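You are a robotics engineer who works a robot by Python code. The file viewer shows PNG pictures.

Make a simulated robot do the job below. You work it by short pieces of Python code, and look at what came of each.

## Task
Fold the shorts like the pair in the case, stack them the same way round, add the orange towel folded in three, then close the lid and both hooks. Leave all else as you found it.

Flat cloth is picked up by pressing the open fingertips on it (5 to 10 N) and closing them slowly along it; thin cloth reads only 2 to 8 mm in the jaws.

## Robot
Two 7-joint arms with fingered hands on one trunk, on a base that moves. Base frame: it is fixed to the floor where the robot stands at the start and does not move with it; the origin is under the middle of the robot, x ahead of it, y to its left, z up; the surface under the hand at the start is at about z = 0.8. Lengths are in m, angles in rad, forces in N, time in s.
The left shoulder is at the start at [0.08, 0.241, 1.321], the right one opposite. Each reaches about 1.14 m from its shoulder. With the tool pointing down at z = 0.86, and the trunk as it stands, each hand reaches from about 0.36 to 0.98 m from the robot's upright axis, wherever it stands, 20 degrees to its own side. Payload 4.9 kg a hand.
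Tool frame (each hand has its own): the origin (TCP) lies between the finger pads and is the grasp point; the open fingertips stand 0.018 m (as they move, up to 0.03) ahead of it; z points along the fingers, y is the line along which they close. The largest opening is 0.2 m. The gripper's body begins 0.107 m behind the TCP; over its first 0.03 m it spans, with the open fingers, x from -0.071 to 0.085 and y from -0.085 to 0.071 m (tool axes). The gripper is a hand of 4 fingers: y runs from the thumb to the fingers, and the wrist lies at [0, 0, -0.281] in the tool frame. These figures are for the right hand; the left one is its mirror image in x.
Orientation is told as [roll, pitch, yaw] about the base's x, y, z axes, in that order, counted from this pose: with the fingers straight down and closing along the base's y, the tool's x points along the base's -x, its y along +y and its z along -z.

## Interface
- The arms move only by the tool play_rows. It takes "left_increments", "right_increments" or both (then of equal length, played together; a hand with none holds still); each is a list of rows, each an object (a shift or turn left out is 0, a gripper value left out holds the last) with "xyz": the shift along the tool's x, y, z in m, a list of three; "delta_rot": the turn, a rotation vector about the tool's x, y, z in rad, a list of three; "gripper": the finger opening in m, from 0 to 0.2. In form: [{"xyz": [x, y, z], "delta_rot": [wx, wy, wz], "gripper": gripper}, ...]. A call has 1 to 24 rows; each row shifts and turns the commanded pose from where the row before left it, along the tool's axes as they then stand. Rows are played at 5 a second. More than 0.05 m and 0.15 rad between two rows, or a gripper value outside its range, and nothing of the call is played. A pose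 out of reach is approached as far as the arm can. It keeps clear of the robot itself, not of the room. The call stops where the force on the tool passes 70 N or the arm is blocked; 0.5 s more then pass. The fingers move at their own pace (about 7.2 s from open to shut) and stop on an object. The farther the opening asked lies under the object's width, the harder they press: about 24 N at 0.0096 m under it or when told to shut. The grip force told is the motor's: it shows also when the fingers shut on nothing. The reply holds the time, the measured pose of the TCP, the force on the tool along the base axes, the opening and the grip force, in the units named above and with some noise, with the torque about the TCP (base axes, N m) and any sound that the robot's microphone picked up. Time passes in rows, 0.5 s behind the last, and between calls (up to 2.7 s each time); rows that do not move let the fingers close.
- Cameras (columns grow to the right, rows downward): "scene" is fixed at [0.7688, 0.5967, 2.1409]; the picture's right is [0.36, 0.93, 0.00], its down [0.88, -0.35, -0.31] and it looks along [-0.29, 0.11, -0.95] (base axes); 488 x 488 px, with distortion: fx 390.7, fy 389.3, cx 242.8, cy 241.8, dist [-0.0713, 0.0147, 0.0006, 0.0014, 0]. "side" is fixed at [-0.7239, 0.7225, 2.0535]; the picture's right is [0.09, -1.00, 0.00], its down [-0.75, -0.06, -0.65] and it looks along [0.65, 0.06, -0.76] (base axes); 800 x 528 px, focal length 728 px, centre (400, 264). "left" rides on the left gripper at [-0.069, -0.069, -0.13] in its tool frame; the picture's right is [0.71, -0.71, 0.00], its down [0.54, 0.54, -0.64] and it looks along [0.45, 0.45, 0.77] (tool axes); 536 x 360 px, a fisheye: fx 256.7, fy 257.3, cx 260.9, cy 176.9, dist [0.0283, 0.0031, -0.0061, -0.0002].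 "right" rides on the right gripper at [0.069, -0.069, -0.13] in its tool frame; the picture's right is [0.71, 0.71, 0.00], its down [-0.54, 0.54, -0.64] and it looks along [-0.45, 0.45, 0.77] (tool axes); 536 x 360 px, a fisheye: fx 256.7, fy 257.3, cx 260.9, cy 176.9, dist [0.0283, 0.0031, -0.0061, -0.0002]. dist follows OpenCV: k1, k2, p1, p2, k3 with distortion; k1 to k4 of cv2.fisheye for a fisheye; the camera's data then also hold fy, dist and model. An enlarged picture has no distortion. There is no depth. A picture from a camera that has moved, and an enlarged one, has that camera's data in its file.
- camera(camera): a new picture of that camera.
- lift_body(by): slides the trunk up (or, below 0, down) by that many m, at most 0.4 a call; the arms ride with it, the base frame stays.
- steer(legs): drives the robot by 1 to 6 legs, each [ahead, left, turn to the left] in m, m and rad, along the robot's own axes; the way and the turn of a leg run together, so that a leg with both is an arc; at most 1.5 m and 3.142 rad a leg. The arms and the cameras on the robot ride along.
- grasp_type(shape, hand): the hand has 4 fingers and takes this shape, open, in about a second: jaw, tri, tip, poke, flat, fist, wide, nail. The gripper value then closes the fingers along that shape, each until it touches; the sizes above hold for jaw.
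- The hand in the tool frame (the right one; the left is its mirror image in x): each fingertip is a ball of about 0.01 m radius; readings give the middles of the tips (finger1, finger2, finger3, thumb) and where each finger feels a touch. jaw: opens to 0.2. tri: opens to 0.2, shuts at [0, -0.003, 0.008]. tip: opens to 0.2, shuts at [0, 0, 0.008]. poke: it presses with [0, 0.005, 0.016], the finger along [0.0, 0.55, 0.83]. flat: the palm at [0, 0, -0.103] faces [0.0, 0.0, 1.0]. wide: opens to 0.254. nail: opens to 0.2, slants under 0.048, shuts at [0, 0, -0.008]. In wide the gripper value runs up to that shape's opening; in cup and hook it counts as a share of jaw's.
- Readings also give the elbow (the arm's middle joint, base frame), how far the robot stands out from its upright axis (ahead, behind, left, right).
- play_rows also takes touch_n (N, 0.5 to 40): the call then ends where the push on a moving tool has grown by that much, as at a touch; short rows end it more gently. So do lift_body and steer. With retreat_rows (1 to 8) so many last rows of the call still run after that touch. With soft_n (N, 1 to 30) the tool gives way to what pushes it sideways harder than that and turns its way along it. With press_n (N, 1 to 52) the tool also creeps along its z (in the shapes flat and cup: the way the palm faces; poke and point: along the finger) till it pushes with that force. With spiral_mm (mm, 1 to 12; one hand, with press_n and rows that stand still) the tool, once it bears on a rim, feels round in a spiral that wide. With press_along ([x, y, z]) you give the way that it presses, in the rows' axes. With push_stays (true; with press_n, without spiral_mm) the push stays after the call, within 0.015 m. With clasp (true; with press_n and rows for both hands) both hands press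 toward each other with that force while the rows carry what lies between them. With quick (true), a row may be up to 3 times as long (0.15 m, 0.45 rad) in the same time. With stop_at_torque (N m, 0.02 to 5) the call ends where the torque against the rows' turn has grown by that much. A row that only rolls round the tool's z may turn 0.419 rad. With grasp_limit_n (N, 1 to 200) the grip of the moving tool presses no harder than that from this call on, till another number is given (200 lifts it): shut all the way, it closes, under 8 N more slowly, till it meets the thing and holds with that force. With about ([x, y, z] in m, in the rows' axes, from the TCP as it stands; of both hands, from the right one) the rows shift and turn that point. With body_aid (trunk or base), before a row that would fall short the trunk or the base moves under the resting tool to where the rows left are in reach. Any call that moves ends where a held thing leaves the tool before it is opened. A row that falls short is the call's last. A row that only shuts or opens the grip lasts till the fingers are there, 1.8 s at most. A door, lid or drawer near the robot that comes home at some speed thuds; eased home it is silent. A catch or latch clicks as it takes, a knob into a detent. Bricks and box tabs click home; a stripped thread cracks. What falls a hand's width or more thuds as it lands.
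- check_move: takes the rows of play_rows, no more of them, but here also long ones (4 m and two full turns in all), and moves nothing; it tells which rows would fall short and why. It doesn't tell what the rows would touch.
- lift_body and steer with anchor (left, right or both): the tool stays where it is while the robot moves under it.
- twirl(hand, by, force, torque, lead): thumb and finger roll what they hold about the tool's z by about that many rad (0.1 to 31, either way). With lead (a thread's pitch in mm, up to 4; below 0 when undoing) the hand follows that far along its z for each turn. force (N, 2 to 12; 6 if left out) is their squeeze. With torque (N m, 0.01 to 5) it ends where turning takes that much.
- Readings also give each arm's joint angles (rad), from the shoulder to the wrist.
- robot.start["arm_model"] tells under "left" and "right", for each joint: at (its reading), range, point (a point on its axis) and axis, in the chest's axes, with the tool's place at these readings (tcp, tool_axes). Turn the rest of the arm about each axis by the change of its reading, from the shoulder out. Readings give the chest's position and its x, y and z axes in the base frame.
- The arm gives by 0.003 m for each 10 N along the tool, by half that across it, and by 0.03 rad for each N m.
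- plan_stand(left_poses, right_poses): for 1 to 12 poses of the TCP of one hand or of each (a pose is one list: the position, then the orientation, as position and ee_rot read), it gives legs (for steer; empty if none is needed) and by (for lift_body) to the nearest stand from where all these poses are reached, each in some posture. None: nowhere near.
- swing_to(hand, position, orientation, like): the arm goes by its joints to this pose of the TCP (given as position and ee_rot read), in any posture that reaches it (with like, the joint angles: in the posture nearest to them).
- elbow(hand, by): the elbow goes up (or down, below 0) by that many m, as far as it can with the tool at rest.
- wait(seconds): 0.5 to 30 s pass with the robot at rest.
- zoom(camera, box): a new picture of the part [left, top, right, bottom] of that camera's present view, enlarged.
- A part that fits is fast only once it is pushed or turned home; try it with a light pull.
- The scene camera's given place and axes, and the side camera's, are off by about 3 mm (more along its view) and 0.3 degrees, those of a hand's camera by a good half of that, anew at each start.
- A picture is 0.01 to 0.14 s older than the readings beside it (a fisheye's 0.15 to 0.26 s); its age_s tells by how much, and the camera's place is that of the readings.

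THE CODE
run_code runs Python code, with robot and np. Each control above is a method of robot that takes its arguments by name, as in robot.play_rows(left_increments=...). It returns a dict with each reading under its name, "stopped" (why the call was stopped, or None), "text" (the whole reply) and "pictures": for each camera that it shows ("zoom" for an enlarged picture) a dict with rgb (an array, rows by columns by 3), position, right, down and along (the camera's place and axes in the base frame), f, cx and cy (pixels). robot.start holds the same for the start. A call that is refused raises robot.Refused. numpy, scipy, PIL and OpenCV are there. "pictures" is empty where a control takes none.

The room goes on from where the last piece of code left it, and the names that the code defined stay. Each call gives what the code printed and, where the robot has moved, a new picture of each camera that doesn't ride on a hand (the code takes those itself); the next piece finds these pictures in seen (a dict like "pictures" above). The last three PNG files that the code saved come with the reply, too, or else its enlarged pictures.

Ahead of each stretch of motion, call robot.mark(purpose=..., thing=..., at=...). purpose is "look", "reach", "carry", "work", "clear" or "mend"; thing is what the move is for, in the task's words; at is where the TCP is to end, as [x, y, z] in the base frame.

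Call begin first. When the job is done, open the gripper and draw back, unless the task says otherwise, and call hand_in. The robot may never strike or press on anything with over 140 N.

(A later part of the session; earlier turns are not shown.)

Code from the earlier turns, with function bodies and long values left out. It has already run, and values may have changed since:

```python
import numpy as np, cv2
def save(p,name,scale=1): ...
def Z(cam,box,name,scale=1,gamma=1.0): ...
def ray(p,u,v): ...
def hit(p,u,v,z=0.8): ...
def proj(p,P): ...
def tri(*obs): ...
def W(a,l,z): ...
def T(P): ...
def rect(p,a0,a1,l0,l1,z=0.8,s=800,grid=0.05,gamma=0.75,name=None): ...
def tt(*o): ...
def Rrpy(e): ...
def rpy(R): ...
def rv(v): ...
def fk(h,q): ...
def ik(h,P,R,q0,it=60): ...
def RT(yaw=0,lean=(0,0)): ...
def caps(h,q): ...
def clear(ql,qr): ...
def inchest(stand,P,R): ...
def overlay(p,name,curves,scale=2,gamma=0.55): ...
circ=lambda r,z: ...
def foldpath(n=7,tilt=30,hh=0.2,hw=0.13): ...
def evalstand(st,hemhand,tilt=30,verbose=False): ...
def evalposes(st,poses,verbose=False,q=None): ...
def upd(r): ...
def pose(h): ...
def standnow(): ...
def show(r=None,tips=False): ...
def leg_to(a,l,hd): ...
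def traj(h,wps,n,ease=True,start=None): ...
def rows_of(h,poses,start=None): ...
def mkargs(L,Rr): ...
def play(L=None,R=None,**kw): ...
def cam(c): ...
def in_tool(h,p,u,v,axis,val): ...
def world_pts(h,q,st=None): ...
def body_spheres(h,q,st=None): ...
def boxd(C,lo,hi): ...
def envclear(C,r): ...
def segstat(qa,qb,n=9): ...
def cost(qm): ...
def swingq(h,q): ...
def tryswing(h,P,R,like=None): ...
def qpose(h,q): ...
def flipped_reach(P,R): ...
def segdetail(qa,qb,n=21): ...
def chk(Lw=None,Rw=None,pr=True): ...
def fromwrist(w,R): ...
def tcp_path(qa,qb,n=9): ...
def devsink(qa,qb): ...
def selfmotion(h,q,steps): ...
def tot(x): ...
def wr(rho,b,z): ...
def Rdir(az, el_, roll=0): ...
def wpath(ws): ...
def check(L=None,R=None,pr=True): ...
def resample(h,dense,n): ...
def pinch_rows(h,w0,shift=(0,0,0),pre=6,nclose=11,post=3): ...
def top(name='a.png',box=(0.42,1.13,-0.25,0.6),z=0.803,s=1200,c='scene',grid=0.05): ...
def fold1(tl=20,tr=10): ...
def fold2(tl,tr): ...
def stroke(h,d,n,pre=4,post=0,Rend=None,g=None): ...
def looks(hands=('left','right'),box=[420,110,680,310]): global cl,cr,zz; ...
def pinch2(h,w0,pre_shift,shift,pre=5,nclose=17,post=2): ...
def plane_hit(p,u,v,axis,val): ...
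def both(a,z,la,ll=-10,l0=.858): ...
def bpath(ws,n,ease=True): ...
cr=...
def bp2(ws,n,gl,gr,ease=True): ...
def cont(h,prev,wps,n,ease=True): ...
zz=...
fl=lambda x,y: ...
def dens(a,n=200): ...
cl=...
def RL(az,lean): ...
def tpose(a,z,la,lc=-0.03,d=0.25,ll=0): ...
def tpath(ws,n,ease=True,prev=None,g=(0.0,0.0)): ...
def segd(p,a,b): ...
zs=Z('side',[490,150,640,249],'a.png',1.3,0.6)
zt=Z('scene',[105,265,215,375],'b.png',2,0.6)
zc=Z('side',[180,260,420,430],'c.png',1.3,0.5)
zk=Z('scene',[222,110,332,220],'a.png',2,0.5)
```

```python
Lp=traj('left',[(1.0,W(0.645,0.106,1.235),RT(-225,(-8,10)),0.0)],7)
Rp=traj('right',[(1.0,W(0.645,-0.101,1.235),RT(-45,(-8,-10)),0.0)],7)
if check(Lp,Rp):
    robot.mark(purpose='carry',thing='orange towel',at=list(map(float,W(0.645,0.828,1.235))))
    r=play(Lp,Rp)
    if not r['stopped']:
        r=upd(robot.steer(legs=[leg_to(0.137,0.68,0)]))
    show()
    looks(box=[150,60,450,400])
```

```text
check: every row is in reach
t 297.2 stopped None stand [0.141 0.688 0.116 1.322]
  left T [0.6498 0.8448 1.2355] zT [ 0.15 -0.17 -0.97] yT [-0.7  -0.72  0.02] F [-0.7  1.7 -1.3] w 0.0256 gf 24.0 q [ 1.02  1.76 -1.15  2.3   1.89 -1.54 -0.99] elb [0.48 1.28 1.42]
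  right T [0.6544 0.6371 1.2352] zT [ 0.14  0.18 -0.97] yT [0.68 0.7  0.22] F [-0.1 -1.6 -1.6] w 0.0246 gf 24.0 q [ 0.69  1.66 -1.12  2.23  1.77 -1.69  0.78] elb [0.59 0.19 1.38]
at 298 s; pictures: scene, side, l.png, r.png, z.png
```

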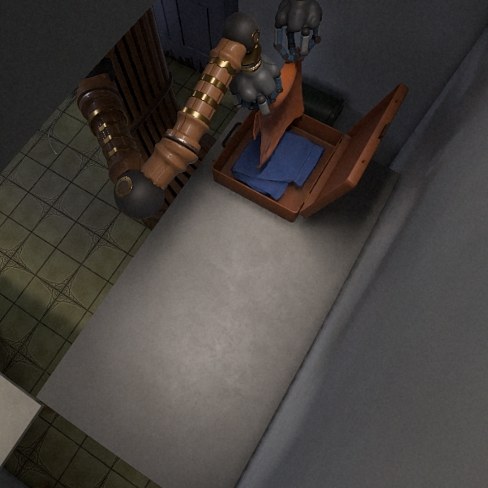

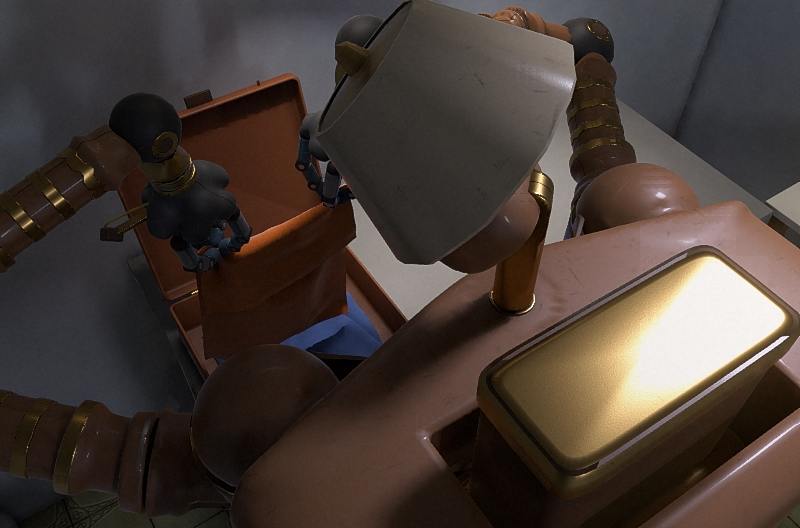

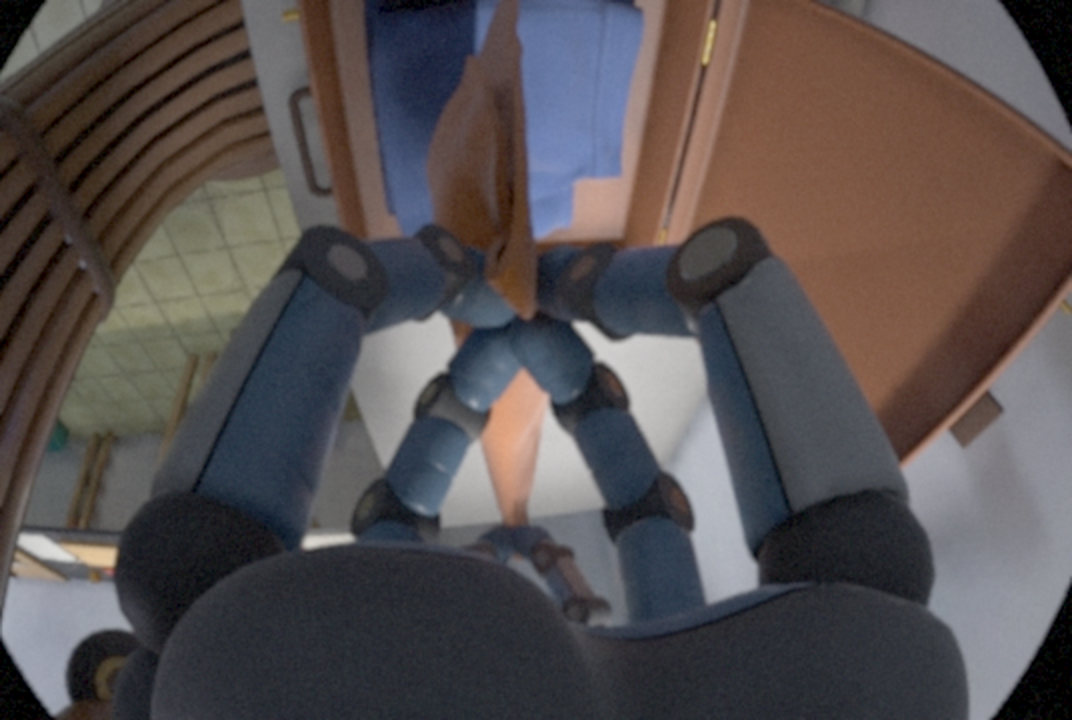

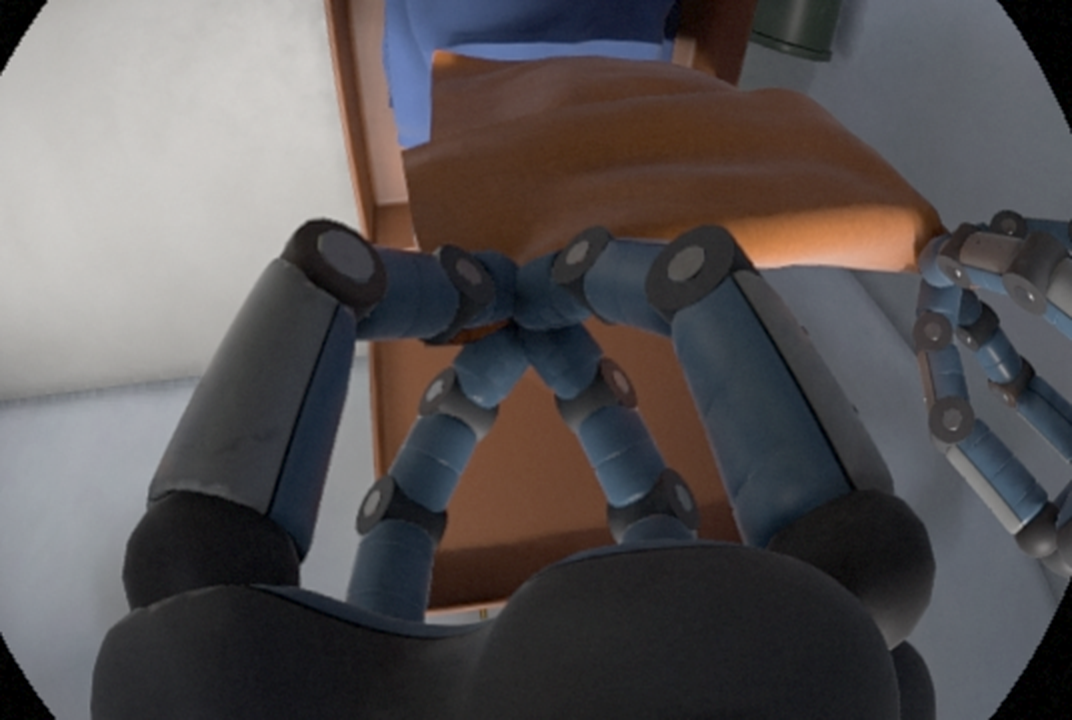

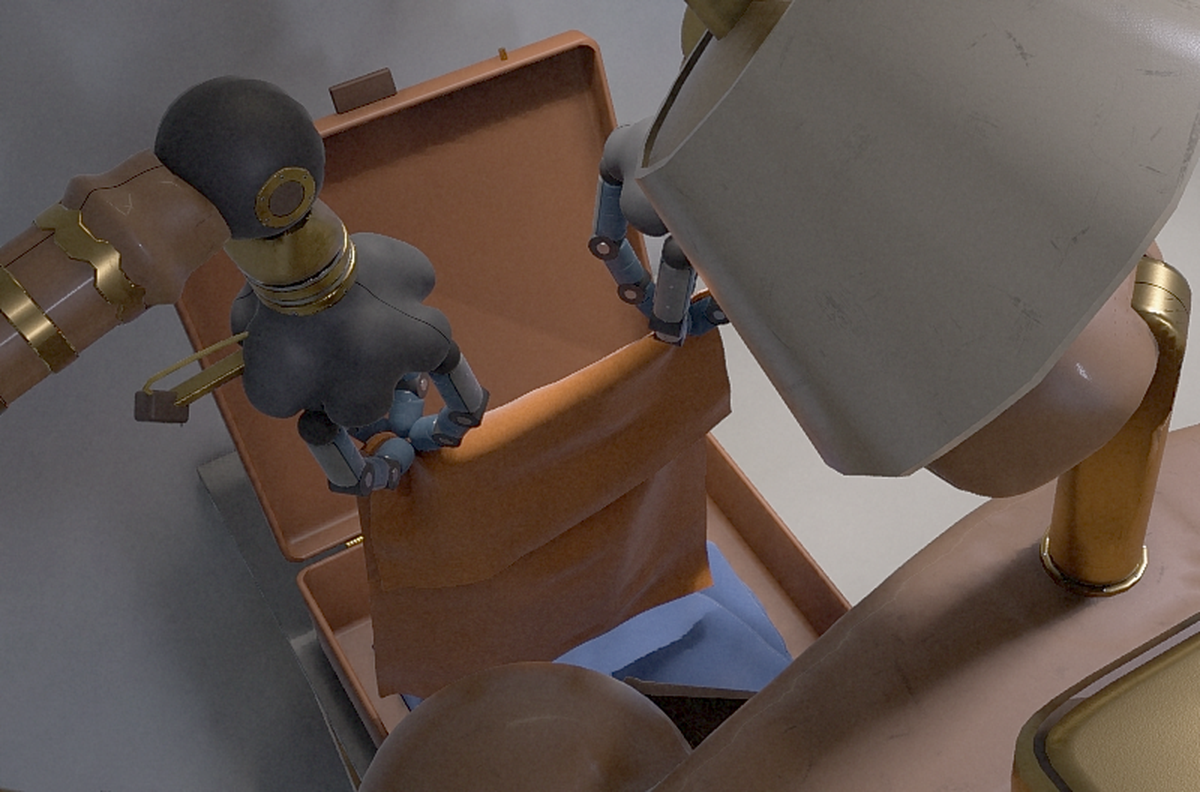

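```python
zk=Z('scene',[230,50,360,185],'a.png',2,0.5)
zc=Z('side',[185,190,385,375],'b.png',1.3,0.5)
```

```text
at 298 s; pictures: a.png, b.png
```

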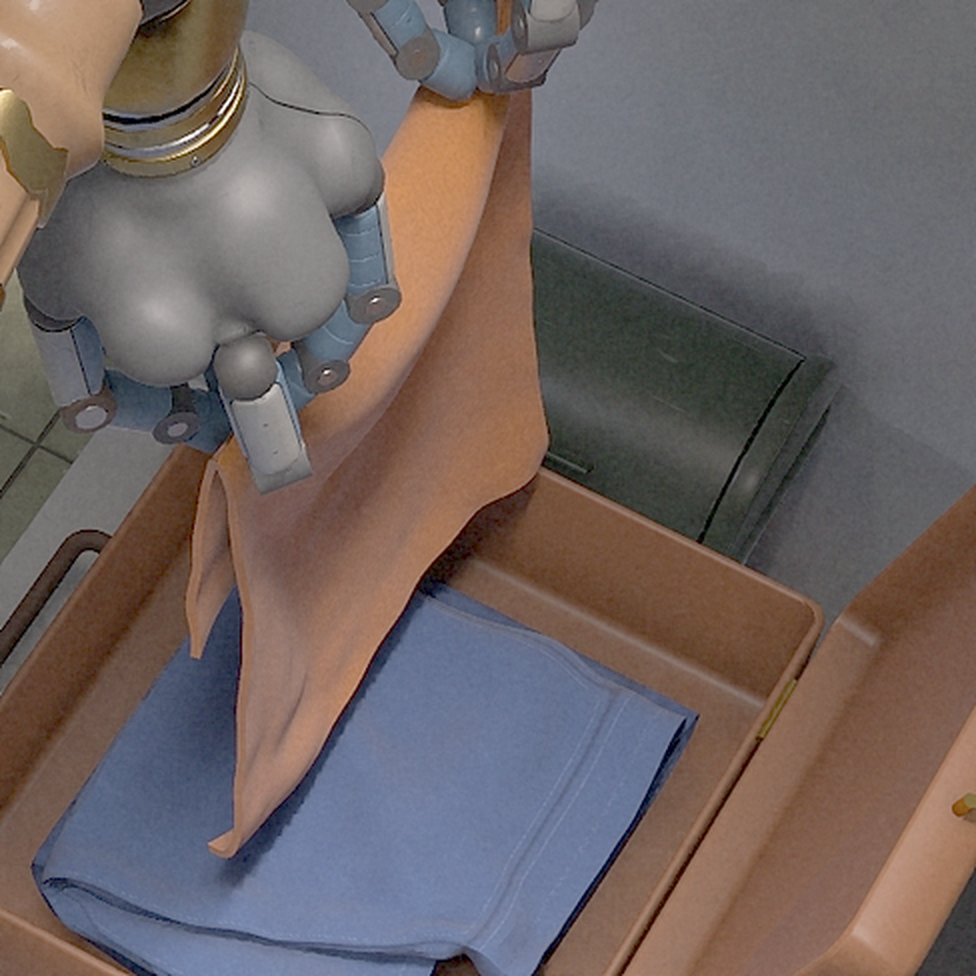

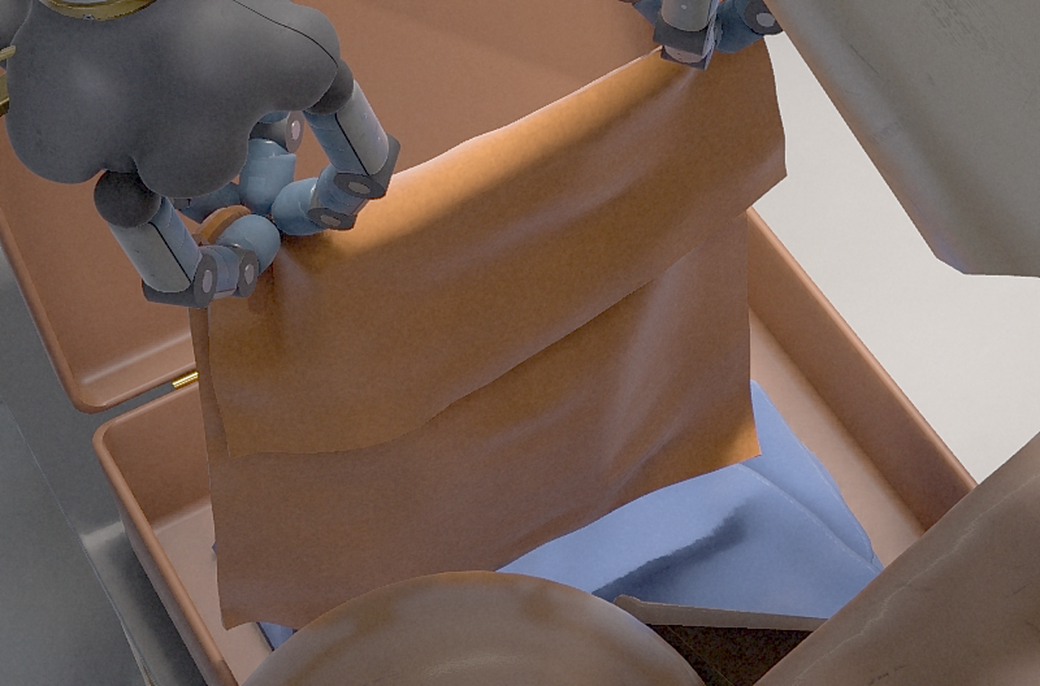

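```python
print('E2 right',tt((zk,210/2,846/2),(zc,760/1.3,455/1.3)), tt((zk,210/2,846/2),(zc,760/1.3,455/1.3),(cr,435/2,50/2)))
print('E2 left',tt((zk,548/2,440/2),(zc,226/1.3,629/1.3)))
print('E1 right',tt((zk,196/2,657/2),(zc,786/1.3,175/1.3),(cr,401/2,150/2)))
print('E1 left',tt((cl,470/2,57/2),(zc,231/1.3,457/1.3)))
bs=dens(np.array([(226,629),(265,622),(297,629)],float)); bs2=dens(np.array([(500,569),(540,546),(600,519),(660,488),(710,472),(760,455)],float))
for p in [(535,475),(480,507),(420,585),(380,645),(330,735),(280,805),(230,855)]:
    b=bs if p[1]<520 else bs2
    c=[tt((zk,p[0]/2,p[1]/2),(zc,q[0]/1.3,q[1]/1.3)) for q in b]; k=int(np.argmin([np.sum(x[1]) for x in c])); print('E2',p,b[k].round(),c[k])
b=dens(np.array([(231,457),(300,454),(380,445),(430,421),(520,365),(650,282),(720,230),(786,175)],float))
for p in [(830,112),(780,88),(700,92),(620,98),(540,112),(470,133)]:
    c=[tt((cr,p[0]/2,p[1]/2),(zc,q[0]/1.3,q[1]/1.3)) for q in b]; k=int(np.argmin([np.sum(x[1]) for x in c])); print('E1',p,b[k].round(),c[k])
```

```text
E2 right (array([0.6589, 0.6228, 0.8955]), array([0.0012, 0.0012])) (array([0.6574, 0.6235, 0.8949]), array([0.0013, 0.0024, 0.0025]))
E2 left (array([0.6954, 0.9109, 0.9189]), array([0.001, 0.001]))
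E1 right (array([0.6566, 0.5983, 1.1   ]), array([0.001 , 0.0025, 0.0029]))
E1 left (array([0.6417, 0.8894, 1.1058]), array([0.0007, 0.0007]))
E2 (535, 475) [252. 624.] (array([0.698 , 0.897 , 0.9079]), array([0., 0.]))
E2 (480, 507) [297. 629.] (array([0.6835, 0.8746, 0.9006]), array([0.0055, 0.0055]))
E2 (420, 585) [500. 569.] (array([0.6704, 0.7879, 0.9132]), array([0.0159, 0.0159]))
E2 (380, 645) [500. 569.] (array([0.6733, 0.7734, 0.89  ]), array([0.0006, 0.0006]))
E2 (330, 735) [594. 521.] (array([0.6765, 0.7161, 0.8849]), array([0., 0.]))
E2 (280, 805) [679. 482.] (array([0.6747, 0.6662, 0.8854]), array([0., 0.]))
E2 (230, 855) [748. 459.] (array([0.6673, 0.6273, 0.8861]), array([0.0001, 0.0001]))
E1 (830, 112) [324. 451.] (array([0.6254, 0.854 , 1.1018]), array([0.0001, 0.0001]))
E1 (780, 88) [424. 424.] (array([0.615 , 0.8099, 1.1019]), array([0.0001, 0.0001]))
E1 (700, 92) [520. 365.] (array([0.623 , 0.7586, 1.1008]), array([0., 0.]))
E1 (620, 98) [607. 310.] (array([0.6277, 0.7113, 1.1046]), array([0., 0.]))
E1 (540, 112) [678. 261.] (array([0.6349, 0.6696, 1.1059]), array([0., 0.]))
E1 (470, 133) [732. 220.] (array([0.6457, 0.6349, 1.1034]), array([0.0001, 0.0001]))
at 298 s; pictures: none, as the robot has not moved
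```

```python
def wp(a,z,la,dz=0.0,da=0.0,ll=8,lc=0.728,d=0.208):
    hd=np.sqrt(d*d-dz*dz-da*da)/2
    return (W(a+da/2,lc+hd,z-dz),RT(-225,(la,ll))),(W(a-da/2,lc-hd,z),RT(-45,(la,-ll)))
def wpath(ws,n,ease=True,prev=None,g=(0.0,0.0)):
    Lw=[(w[0],*wp(*w[1:])[0],g[0]) for w in ws];Rw=[(w[0],*wp(*w[1:])[1],g[1]) for w in ws]
    if prev: return cont('left',prev[0],Lw,n,ease),cont('right',prev[1],Rw,n,ease)
    return traj('left',Lw,n,ease),traj('right',Rw,n,ease)
Lp,Rp=wpath([(0.24,0.585,1.195,-4,0.02,-0.012,9),(0.44,0.65,1.168,-3,0.02,-0.008,9),(0.72,0.728,1.09,-2,0.018,0,8),(1.0,0.795,1.008,-4,0.008,0,8)],24)
if check(Lp,Rp):
    robot.mark(purpose='work',thing='orange towel',at=list(map(float,W(0.795,0.832,1.0))))
    play(Lp,Rp); show()
    zk=Z('scene',[220,95,345,220],'a.png',2,0.5)
    zc=Z('side',[175,230,395,400],'b.png',1.3,0.5)
    cl=cam('left'); save((255*(cl['rgb']/255.)**0.6).astype(np.uint8)[::-1,::-1].copy(),'l.png',2)
```

```text
check: every row is in reach
t 303.8 stopped None stand [0.141 0.689 0.116 1.321]
  left T [0.795  0.8324 0.9998] zT [ 0.07 -0.14 -0.99] yT [-0.71 -0.71  0.05] F [-1.4 -1.7 -1.3] w 0.0255 gf 24.4 q [ 0.81  1.52 -1.62  1.94  1.5  -1.39 -1.23] elb [0.56 1.23 1.3 ]
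  right T [0.7946 0.6243 1.008 ] zT [ 0.07  0.14 -0.99] yT [0.7  0.7  0.15] F [-1.3  1.   0. ] w 0.0246 gf 24.0 q [ 0.66  1.4  -1.51  1.91  1.4  -1.52  0.45] elb [0.59 0.21 1.25]
  | left joints allow a turn about the tool's z of: [1.745, -4.189]
  | right joints allow a turn about the tool's z of: [2.618, -3.316]
at 304 s; pictures: scene, side, a.png, b.png, l.png
```

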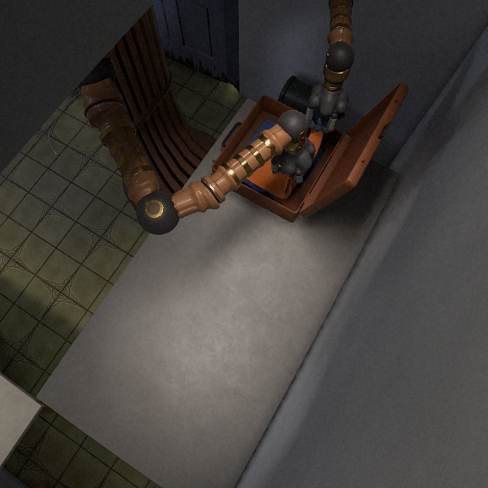

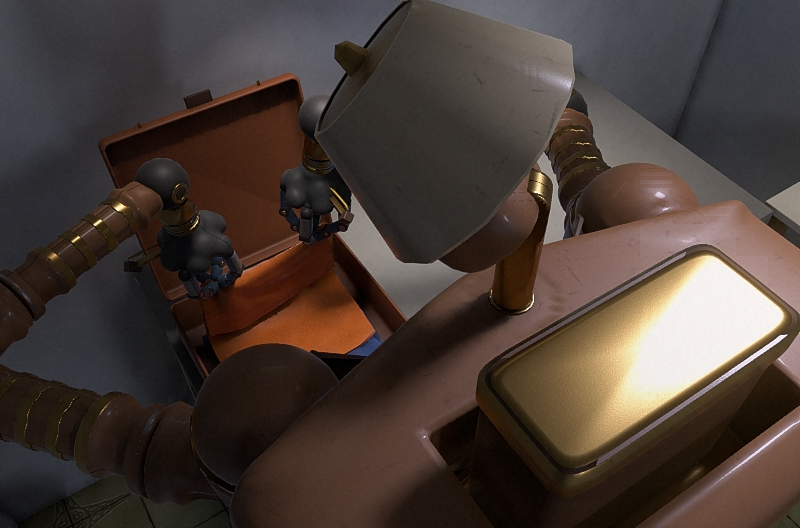

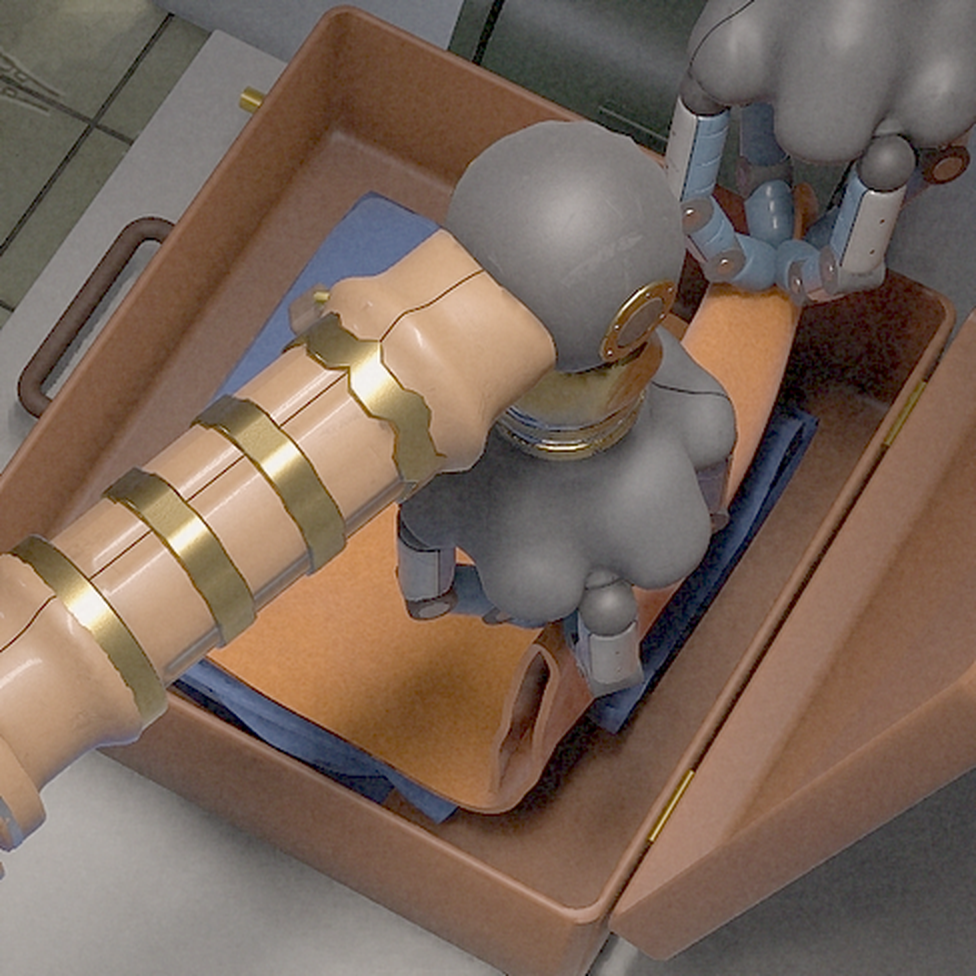

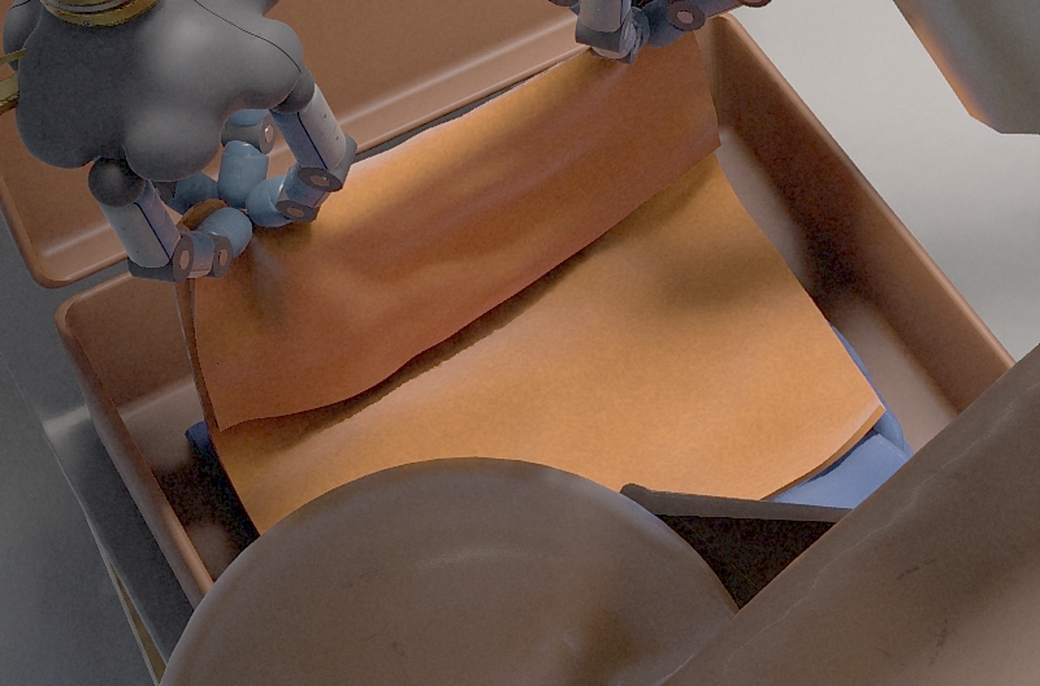

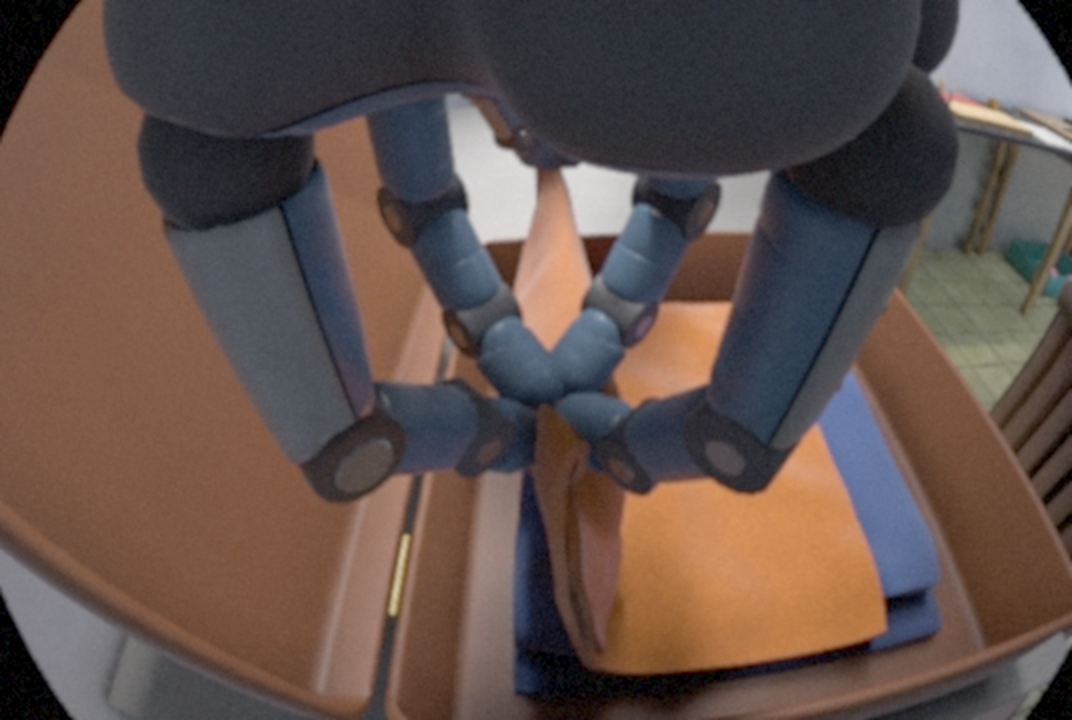

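```python
fl2=lambda x,y:((1071-x)/2,(719-y)/2)
for z in (0.835,0.845,0.855):
    print(z,'E2L',T(hit(cl,*fl2(885,632),z)).round(3),'E2 mid',T(hit(cl,*fl2(850,490),z)).round(3),'E2R',T(hit(zc,885/1.3,405/1.3,z)).round(3),T(hit(zc,770/1.3,497/1.3,z)).round(3),'Ledge',T(hit(cl,*fl2(700,668),z)).round(3),'Redge',T(hit(zk,330/2,722/2,z)).round(3))
print('E1L',tt((cl,*fl2(600,652)),(zc,222/1.3,430/1.3)),'E1R',tt((zk,494/2,795/2),(zc,719/1.3,147/1.3)))
cr=cam('right'); save((255*(cr['rgb']/255.)**0.6).astype(np.uint8)[::-1,::-1].copy(),'r.png',2)
```

```text
0.835 E2L [0.612 0.877 0.835] E2 mid [0.602 0.776 0.835] E2R [0.633 0.582 0.835] [0.616 0.659 0.835] Ledge [0.725 0.879 0.835] Redge [0.706 0.59  0.835]
0.845 E2L [0.618 0.88  0.845] E2 mid [0.608 0.782 0.845] E2R [0.627 0.585 0.845] [0.61  0.662 0.845] Ledge [0.728 0.881 0.845] Redge [0.708 0.585 0.845]
0.855 E2L [0.625 0.882 0.855] E2 mid [0.615 0.788 0.855] E2R [0.621 0.589 0.855] [0.604 0.665 0.855] Ledge [0.73  0.884 0.855] Redge [0.71  0.581 0.855]
E1L (array([0.7786, 0.8746, 0.8652]), array([0.0002, 0.0002])) E1R (array([0.7985, 0.5804, 0.8732]), array([0.0016, 0.0016]))
at 304 s; pictures: r.png
```

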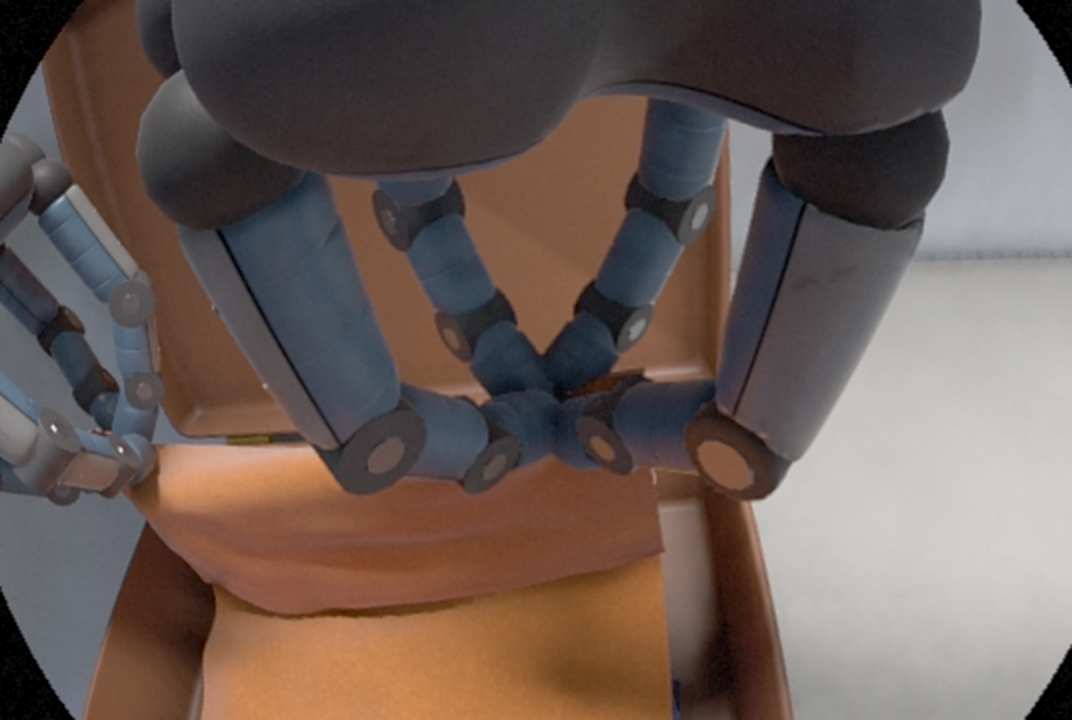

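```python
Lp,Rp=wpath([(0.16,0.787,0.985,-6,0.004,0.002,7),(0.42,0.738,0.963,-12,0.002,0.006,5),(0.72,0.68,0.92,-19,0,0.012,3),(1.0,0.634,0.876,-24,0,0.016,2)],18)
if check(Lp,Rp):
    robot.mark(purpose='work',thing='orange towel',at=list(map(float,W(0.642,0.832,0.876))))
    play(Lp,Rp); show()
    zk=Z('scene',[220,95,345,220],'a.png',2,0.5)
    cl=cam('left'); save((255*(cl['rgb']/255.)**0.6).astype(np.uint8)[::-1,::-1].copy(),'l.png',2)
    cr=cam('right'); save((255*(cr['rgb']/255.)**0.6).astype(np.uint8)[::-1,::-1].copy(),'r.png',2)
```

```text
check: every row is in reach
t 308.3 stopped None stand [0.141 0.689 0.116 1.322]
  left T [0.6422 0.8315 0.8756] zT [ 0.41 -0.03 -0.91] yT [-0.65 -0.71 -0.26] F [-1.4 -0.8  1.1] w 0.0253 gf 24.1 q [ 0.9   1.36 -2.07  2.45  0.62 -1.44 -0.66] elb [0.51 1.25 1.21]
  right T [0.6259 0.6257 0.8767] zT [ 0.4   0.03 -0.92] yT [0.65 0.7  0.31] F [-0.5  2.1 -0.2] w 0.0241 gf 23.8 q [ 0.7   1.25 -1.99  2.42  0.63 -1.61  1.01] elb [0.56 0.21 1.16]
  | left joints allow a turn about the tool's z of: [3.142, -4.887]
  | right joints allow a turn about the tool's z of: [3.142, -4.887]
at 308 s; pictures: scene, side, a.png, l.png, r.png
```

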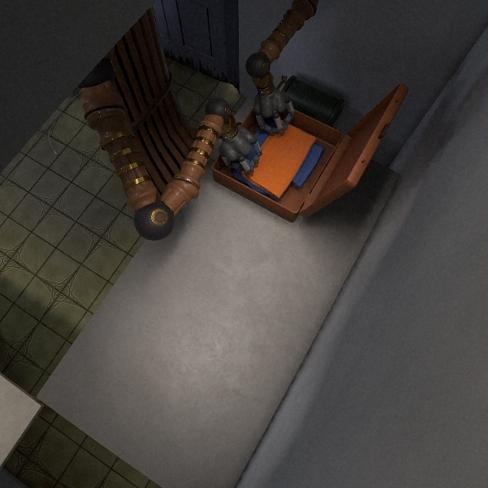

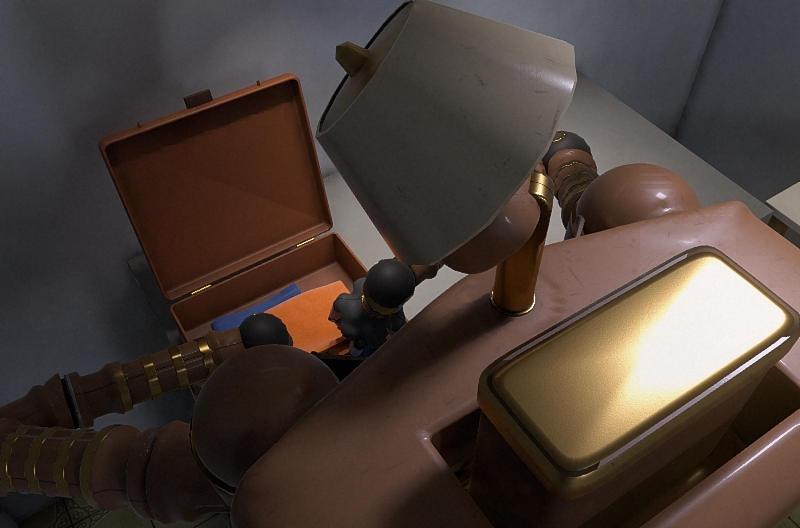

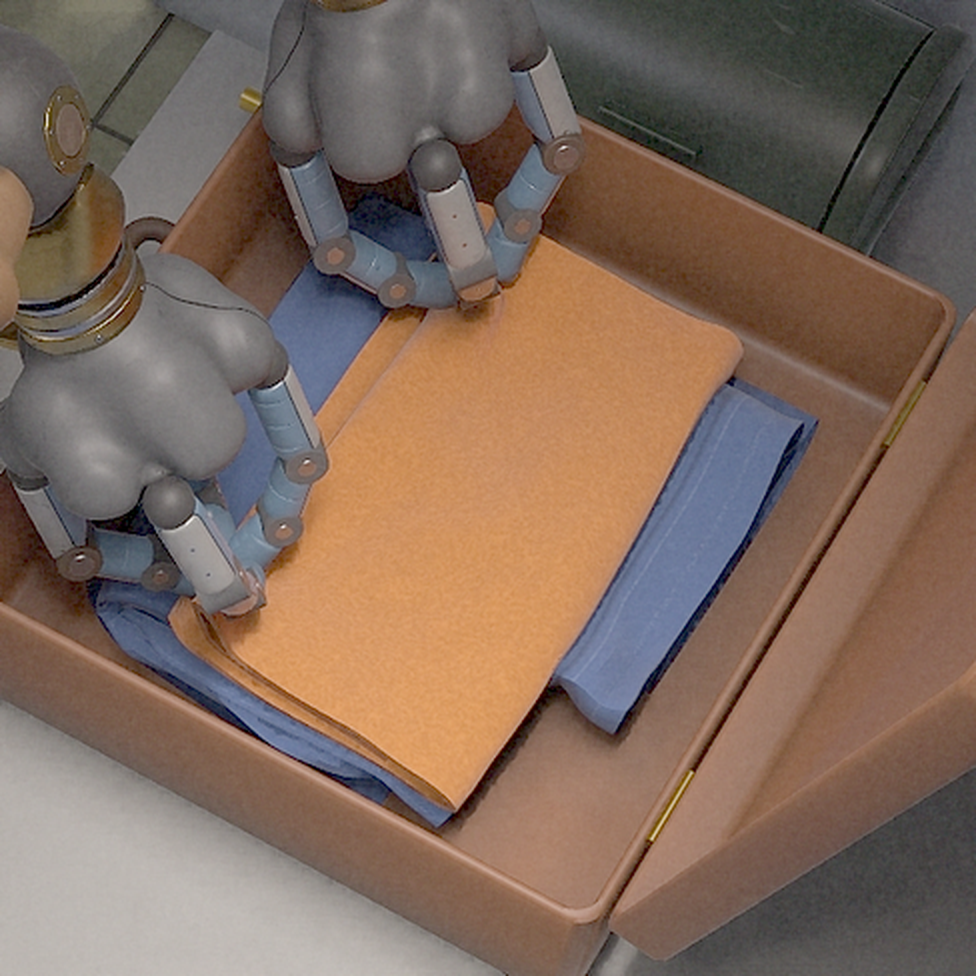

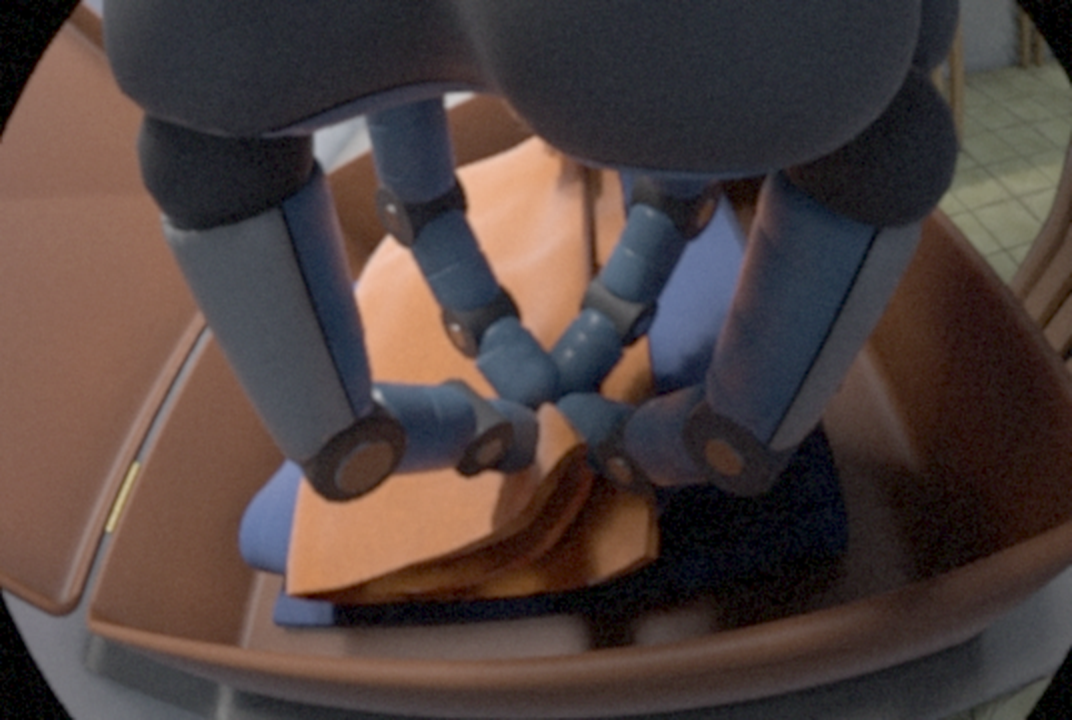

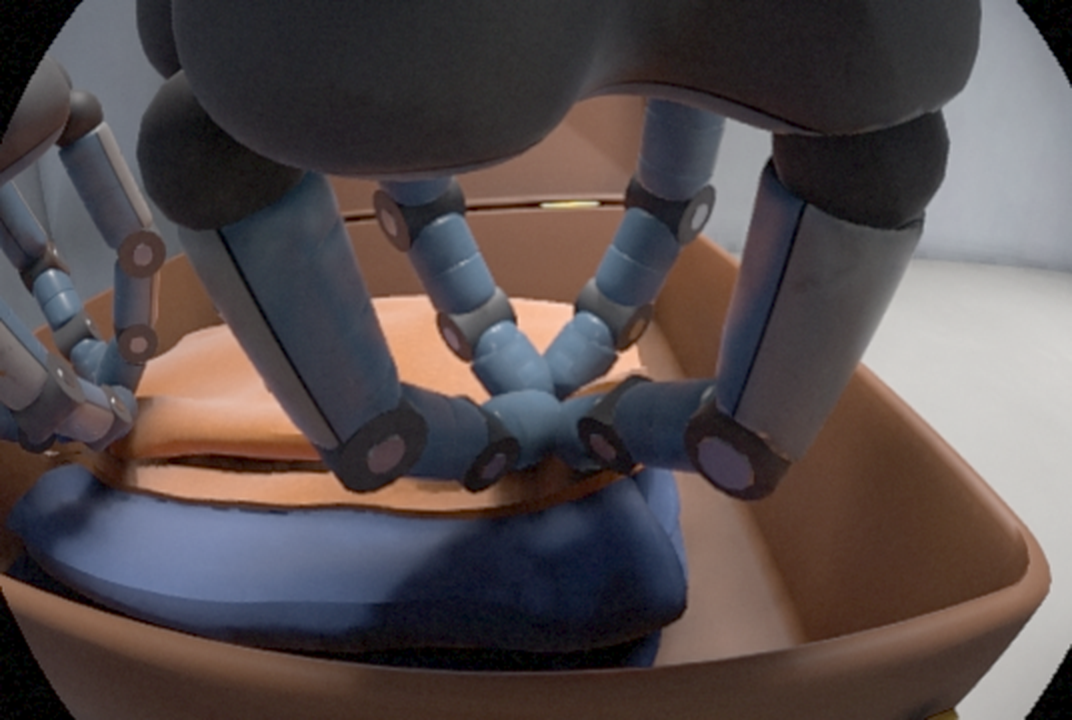

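```python
rect(zk,0.52,0.88,0.53,0.93,0.855,2200,0.05,0.55,'a.png')
zl=robot.zoom(camera='left',box=[190,30,410,180])['pictures']['zoom']; save((255*(zl['rgb']/255.)**0.5).astype(np.uint8)[::-1,::-1].copy(),'b.png',2)
zk2=Z('scene',[235,155,295,215],'c.png',2,0.5)
```

```text
at 308 s; pictures: a.png, b.png, c.png
```

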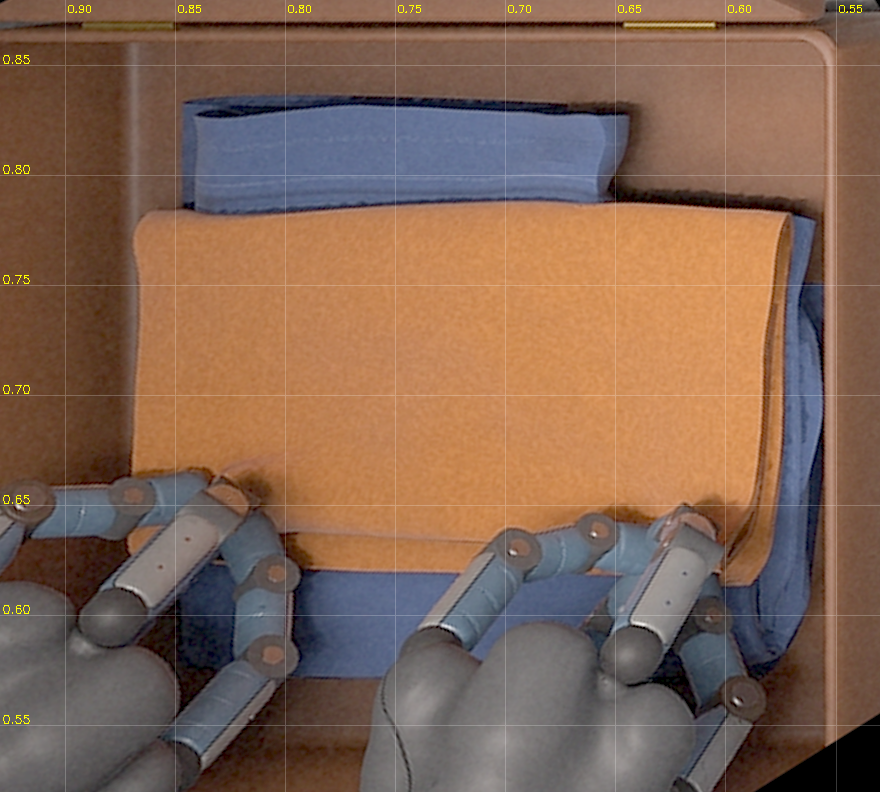

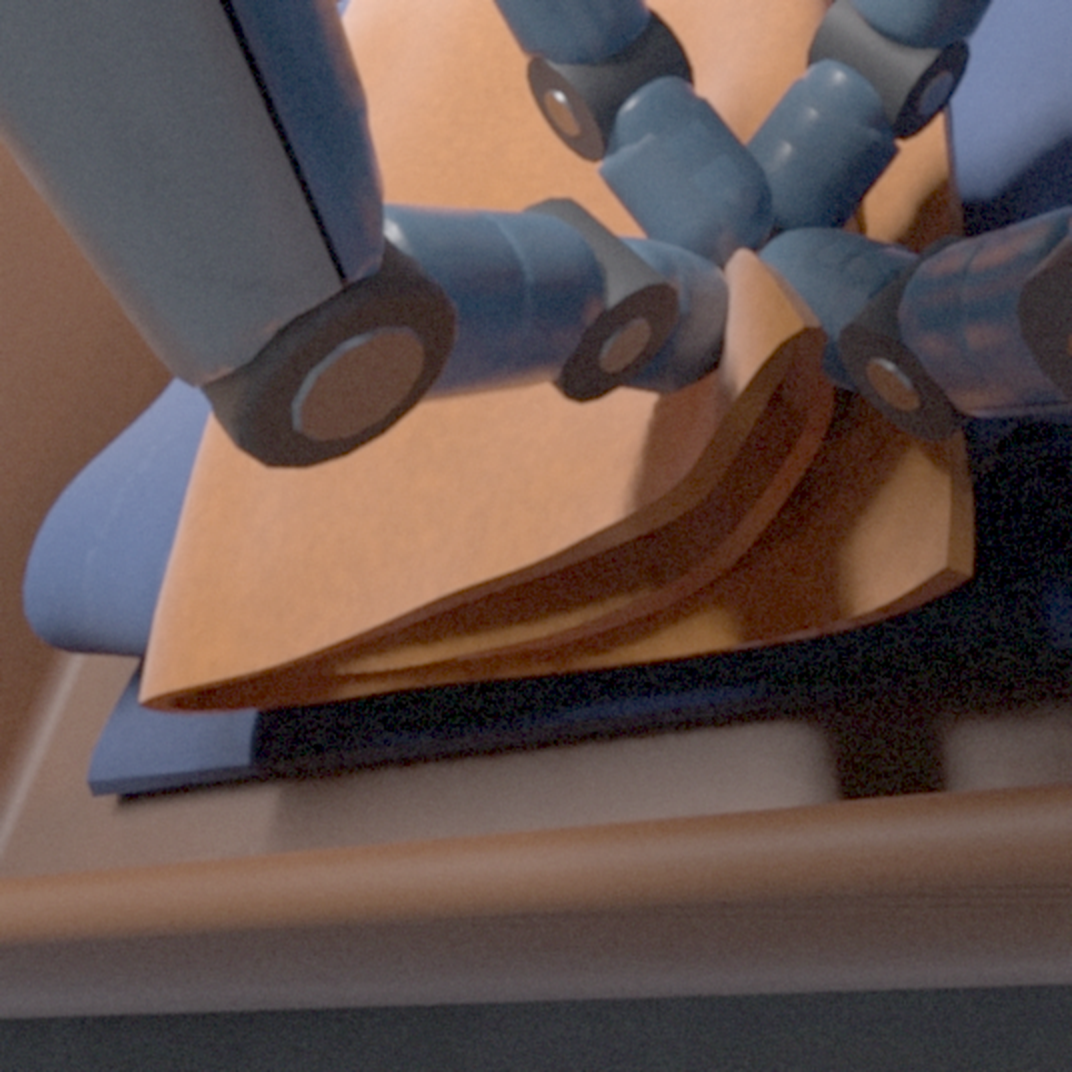

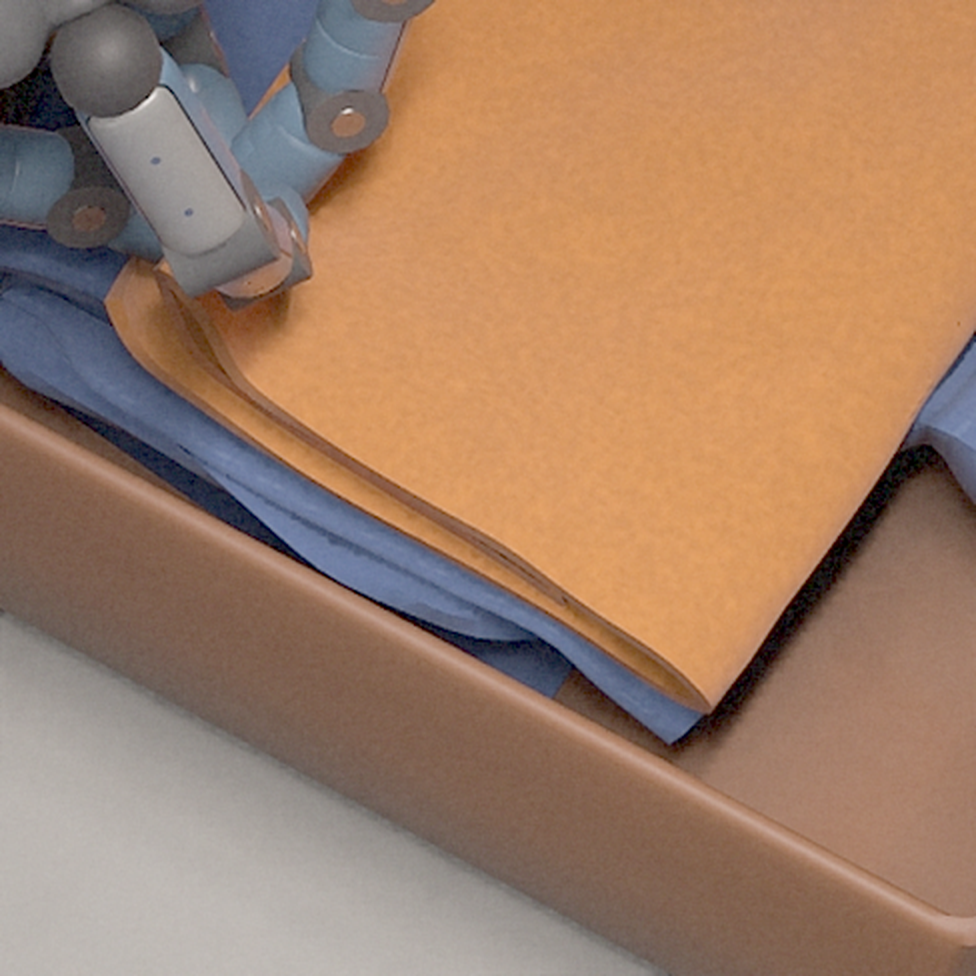

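```python
L1,R1=wpath([(1.0,0.631,0.882,-22,0,0.016,2)],6,ease=False,g=(0.05,0.05))
L2,R2=wpath([(0.5,0.628,0.915,-14,0,0.012,2),(1.0,0.645,0.935,-6,0,0.0,2)],7,prev=(L1,R1),g=(0.05,0.05))
if check(L1+L2,R1+R2):
    robot.mark(purpose='clear',thing='orange towel',at=list(map(float,W(0.645,0.832,0.935))))
    play(L1+L2,R1+R2); show()
    zk=Z('scene',[220,95,345,220],'a.png',2,0.5)
    cl=cam('left'); save((255*(cl['rgb']/255.)**0.6).astype(np.uint8)[::-1,::-1].copy(),'l.png',2)
    cr=cam('right'); save((255*(cr['rgb']/255.)**0.6).astype(np.uint8)[::-1,::-1].copy(),'r.png',2)
```

```text
check: every row is in reach
t 311.3 stopped None stand [0.141 0.689 0.116 1.322]
  left T [0.6454 0.8322 0.9356] zT [ 0.11 -0.04 -0.99] yT [-0.71 -0.7  -0.05] F [-3.1  0.6 -1. ] w 0.0507 gf 0.0 q [ 0.88  1.47 -1.81  2.34  1.23 -1.43 -0.87] elb [0.53 1.25 1.27]
  right T [0.6454 0.6241 0.9357] zT [ 0.11  0.04 -0.99] yT [0.7  0.71 0.1 ] F [-2.6 -0.7  0.6] w 0.0503 gf 0.1 q [ 0.71  1.31 -1.71  2.28  1.17 -1.59  0.79] elb [0.58 0.2  1.2 ]
  | left joints allow a turn about the tool's z of: [2.269, -4.189]
  | right joints allow a turn about the tool's z of: [2.443, -4.014]
at 311 s; pictures: scene, side, a.png, l.png, r.png
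```

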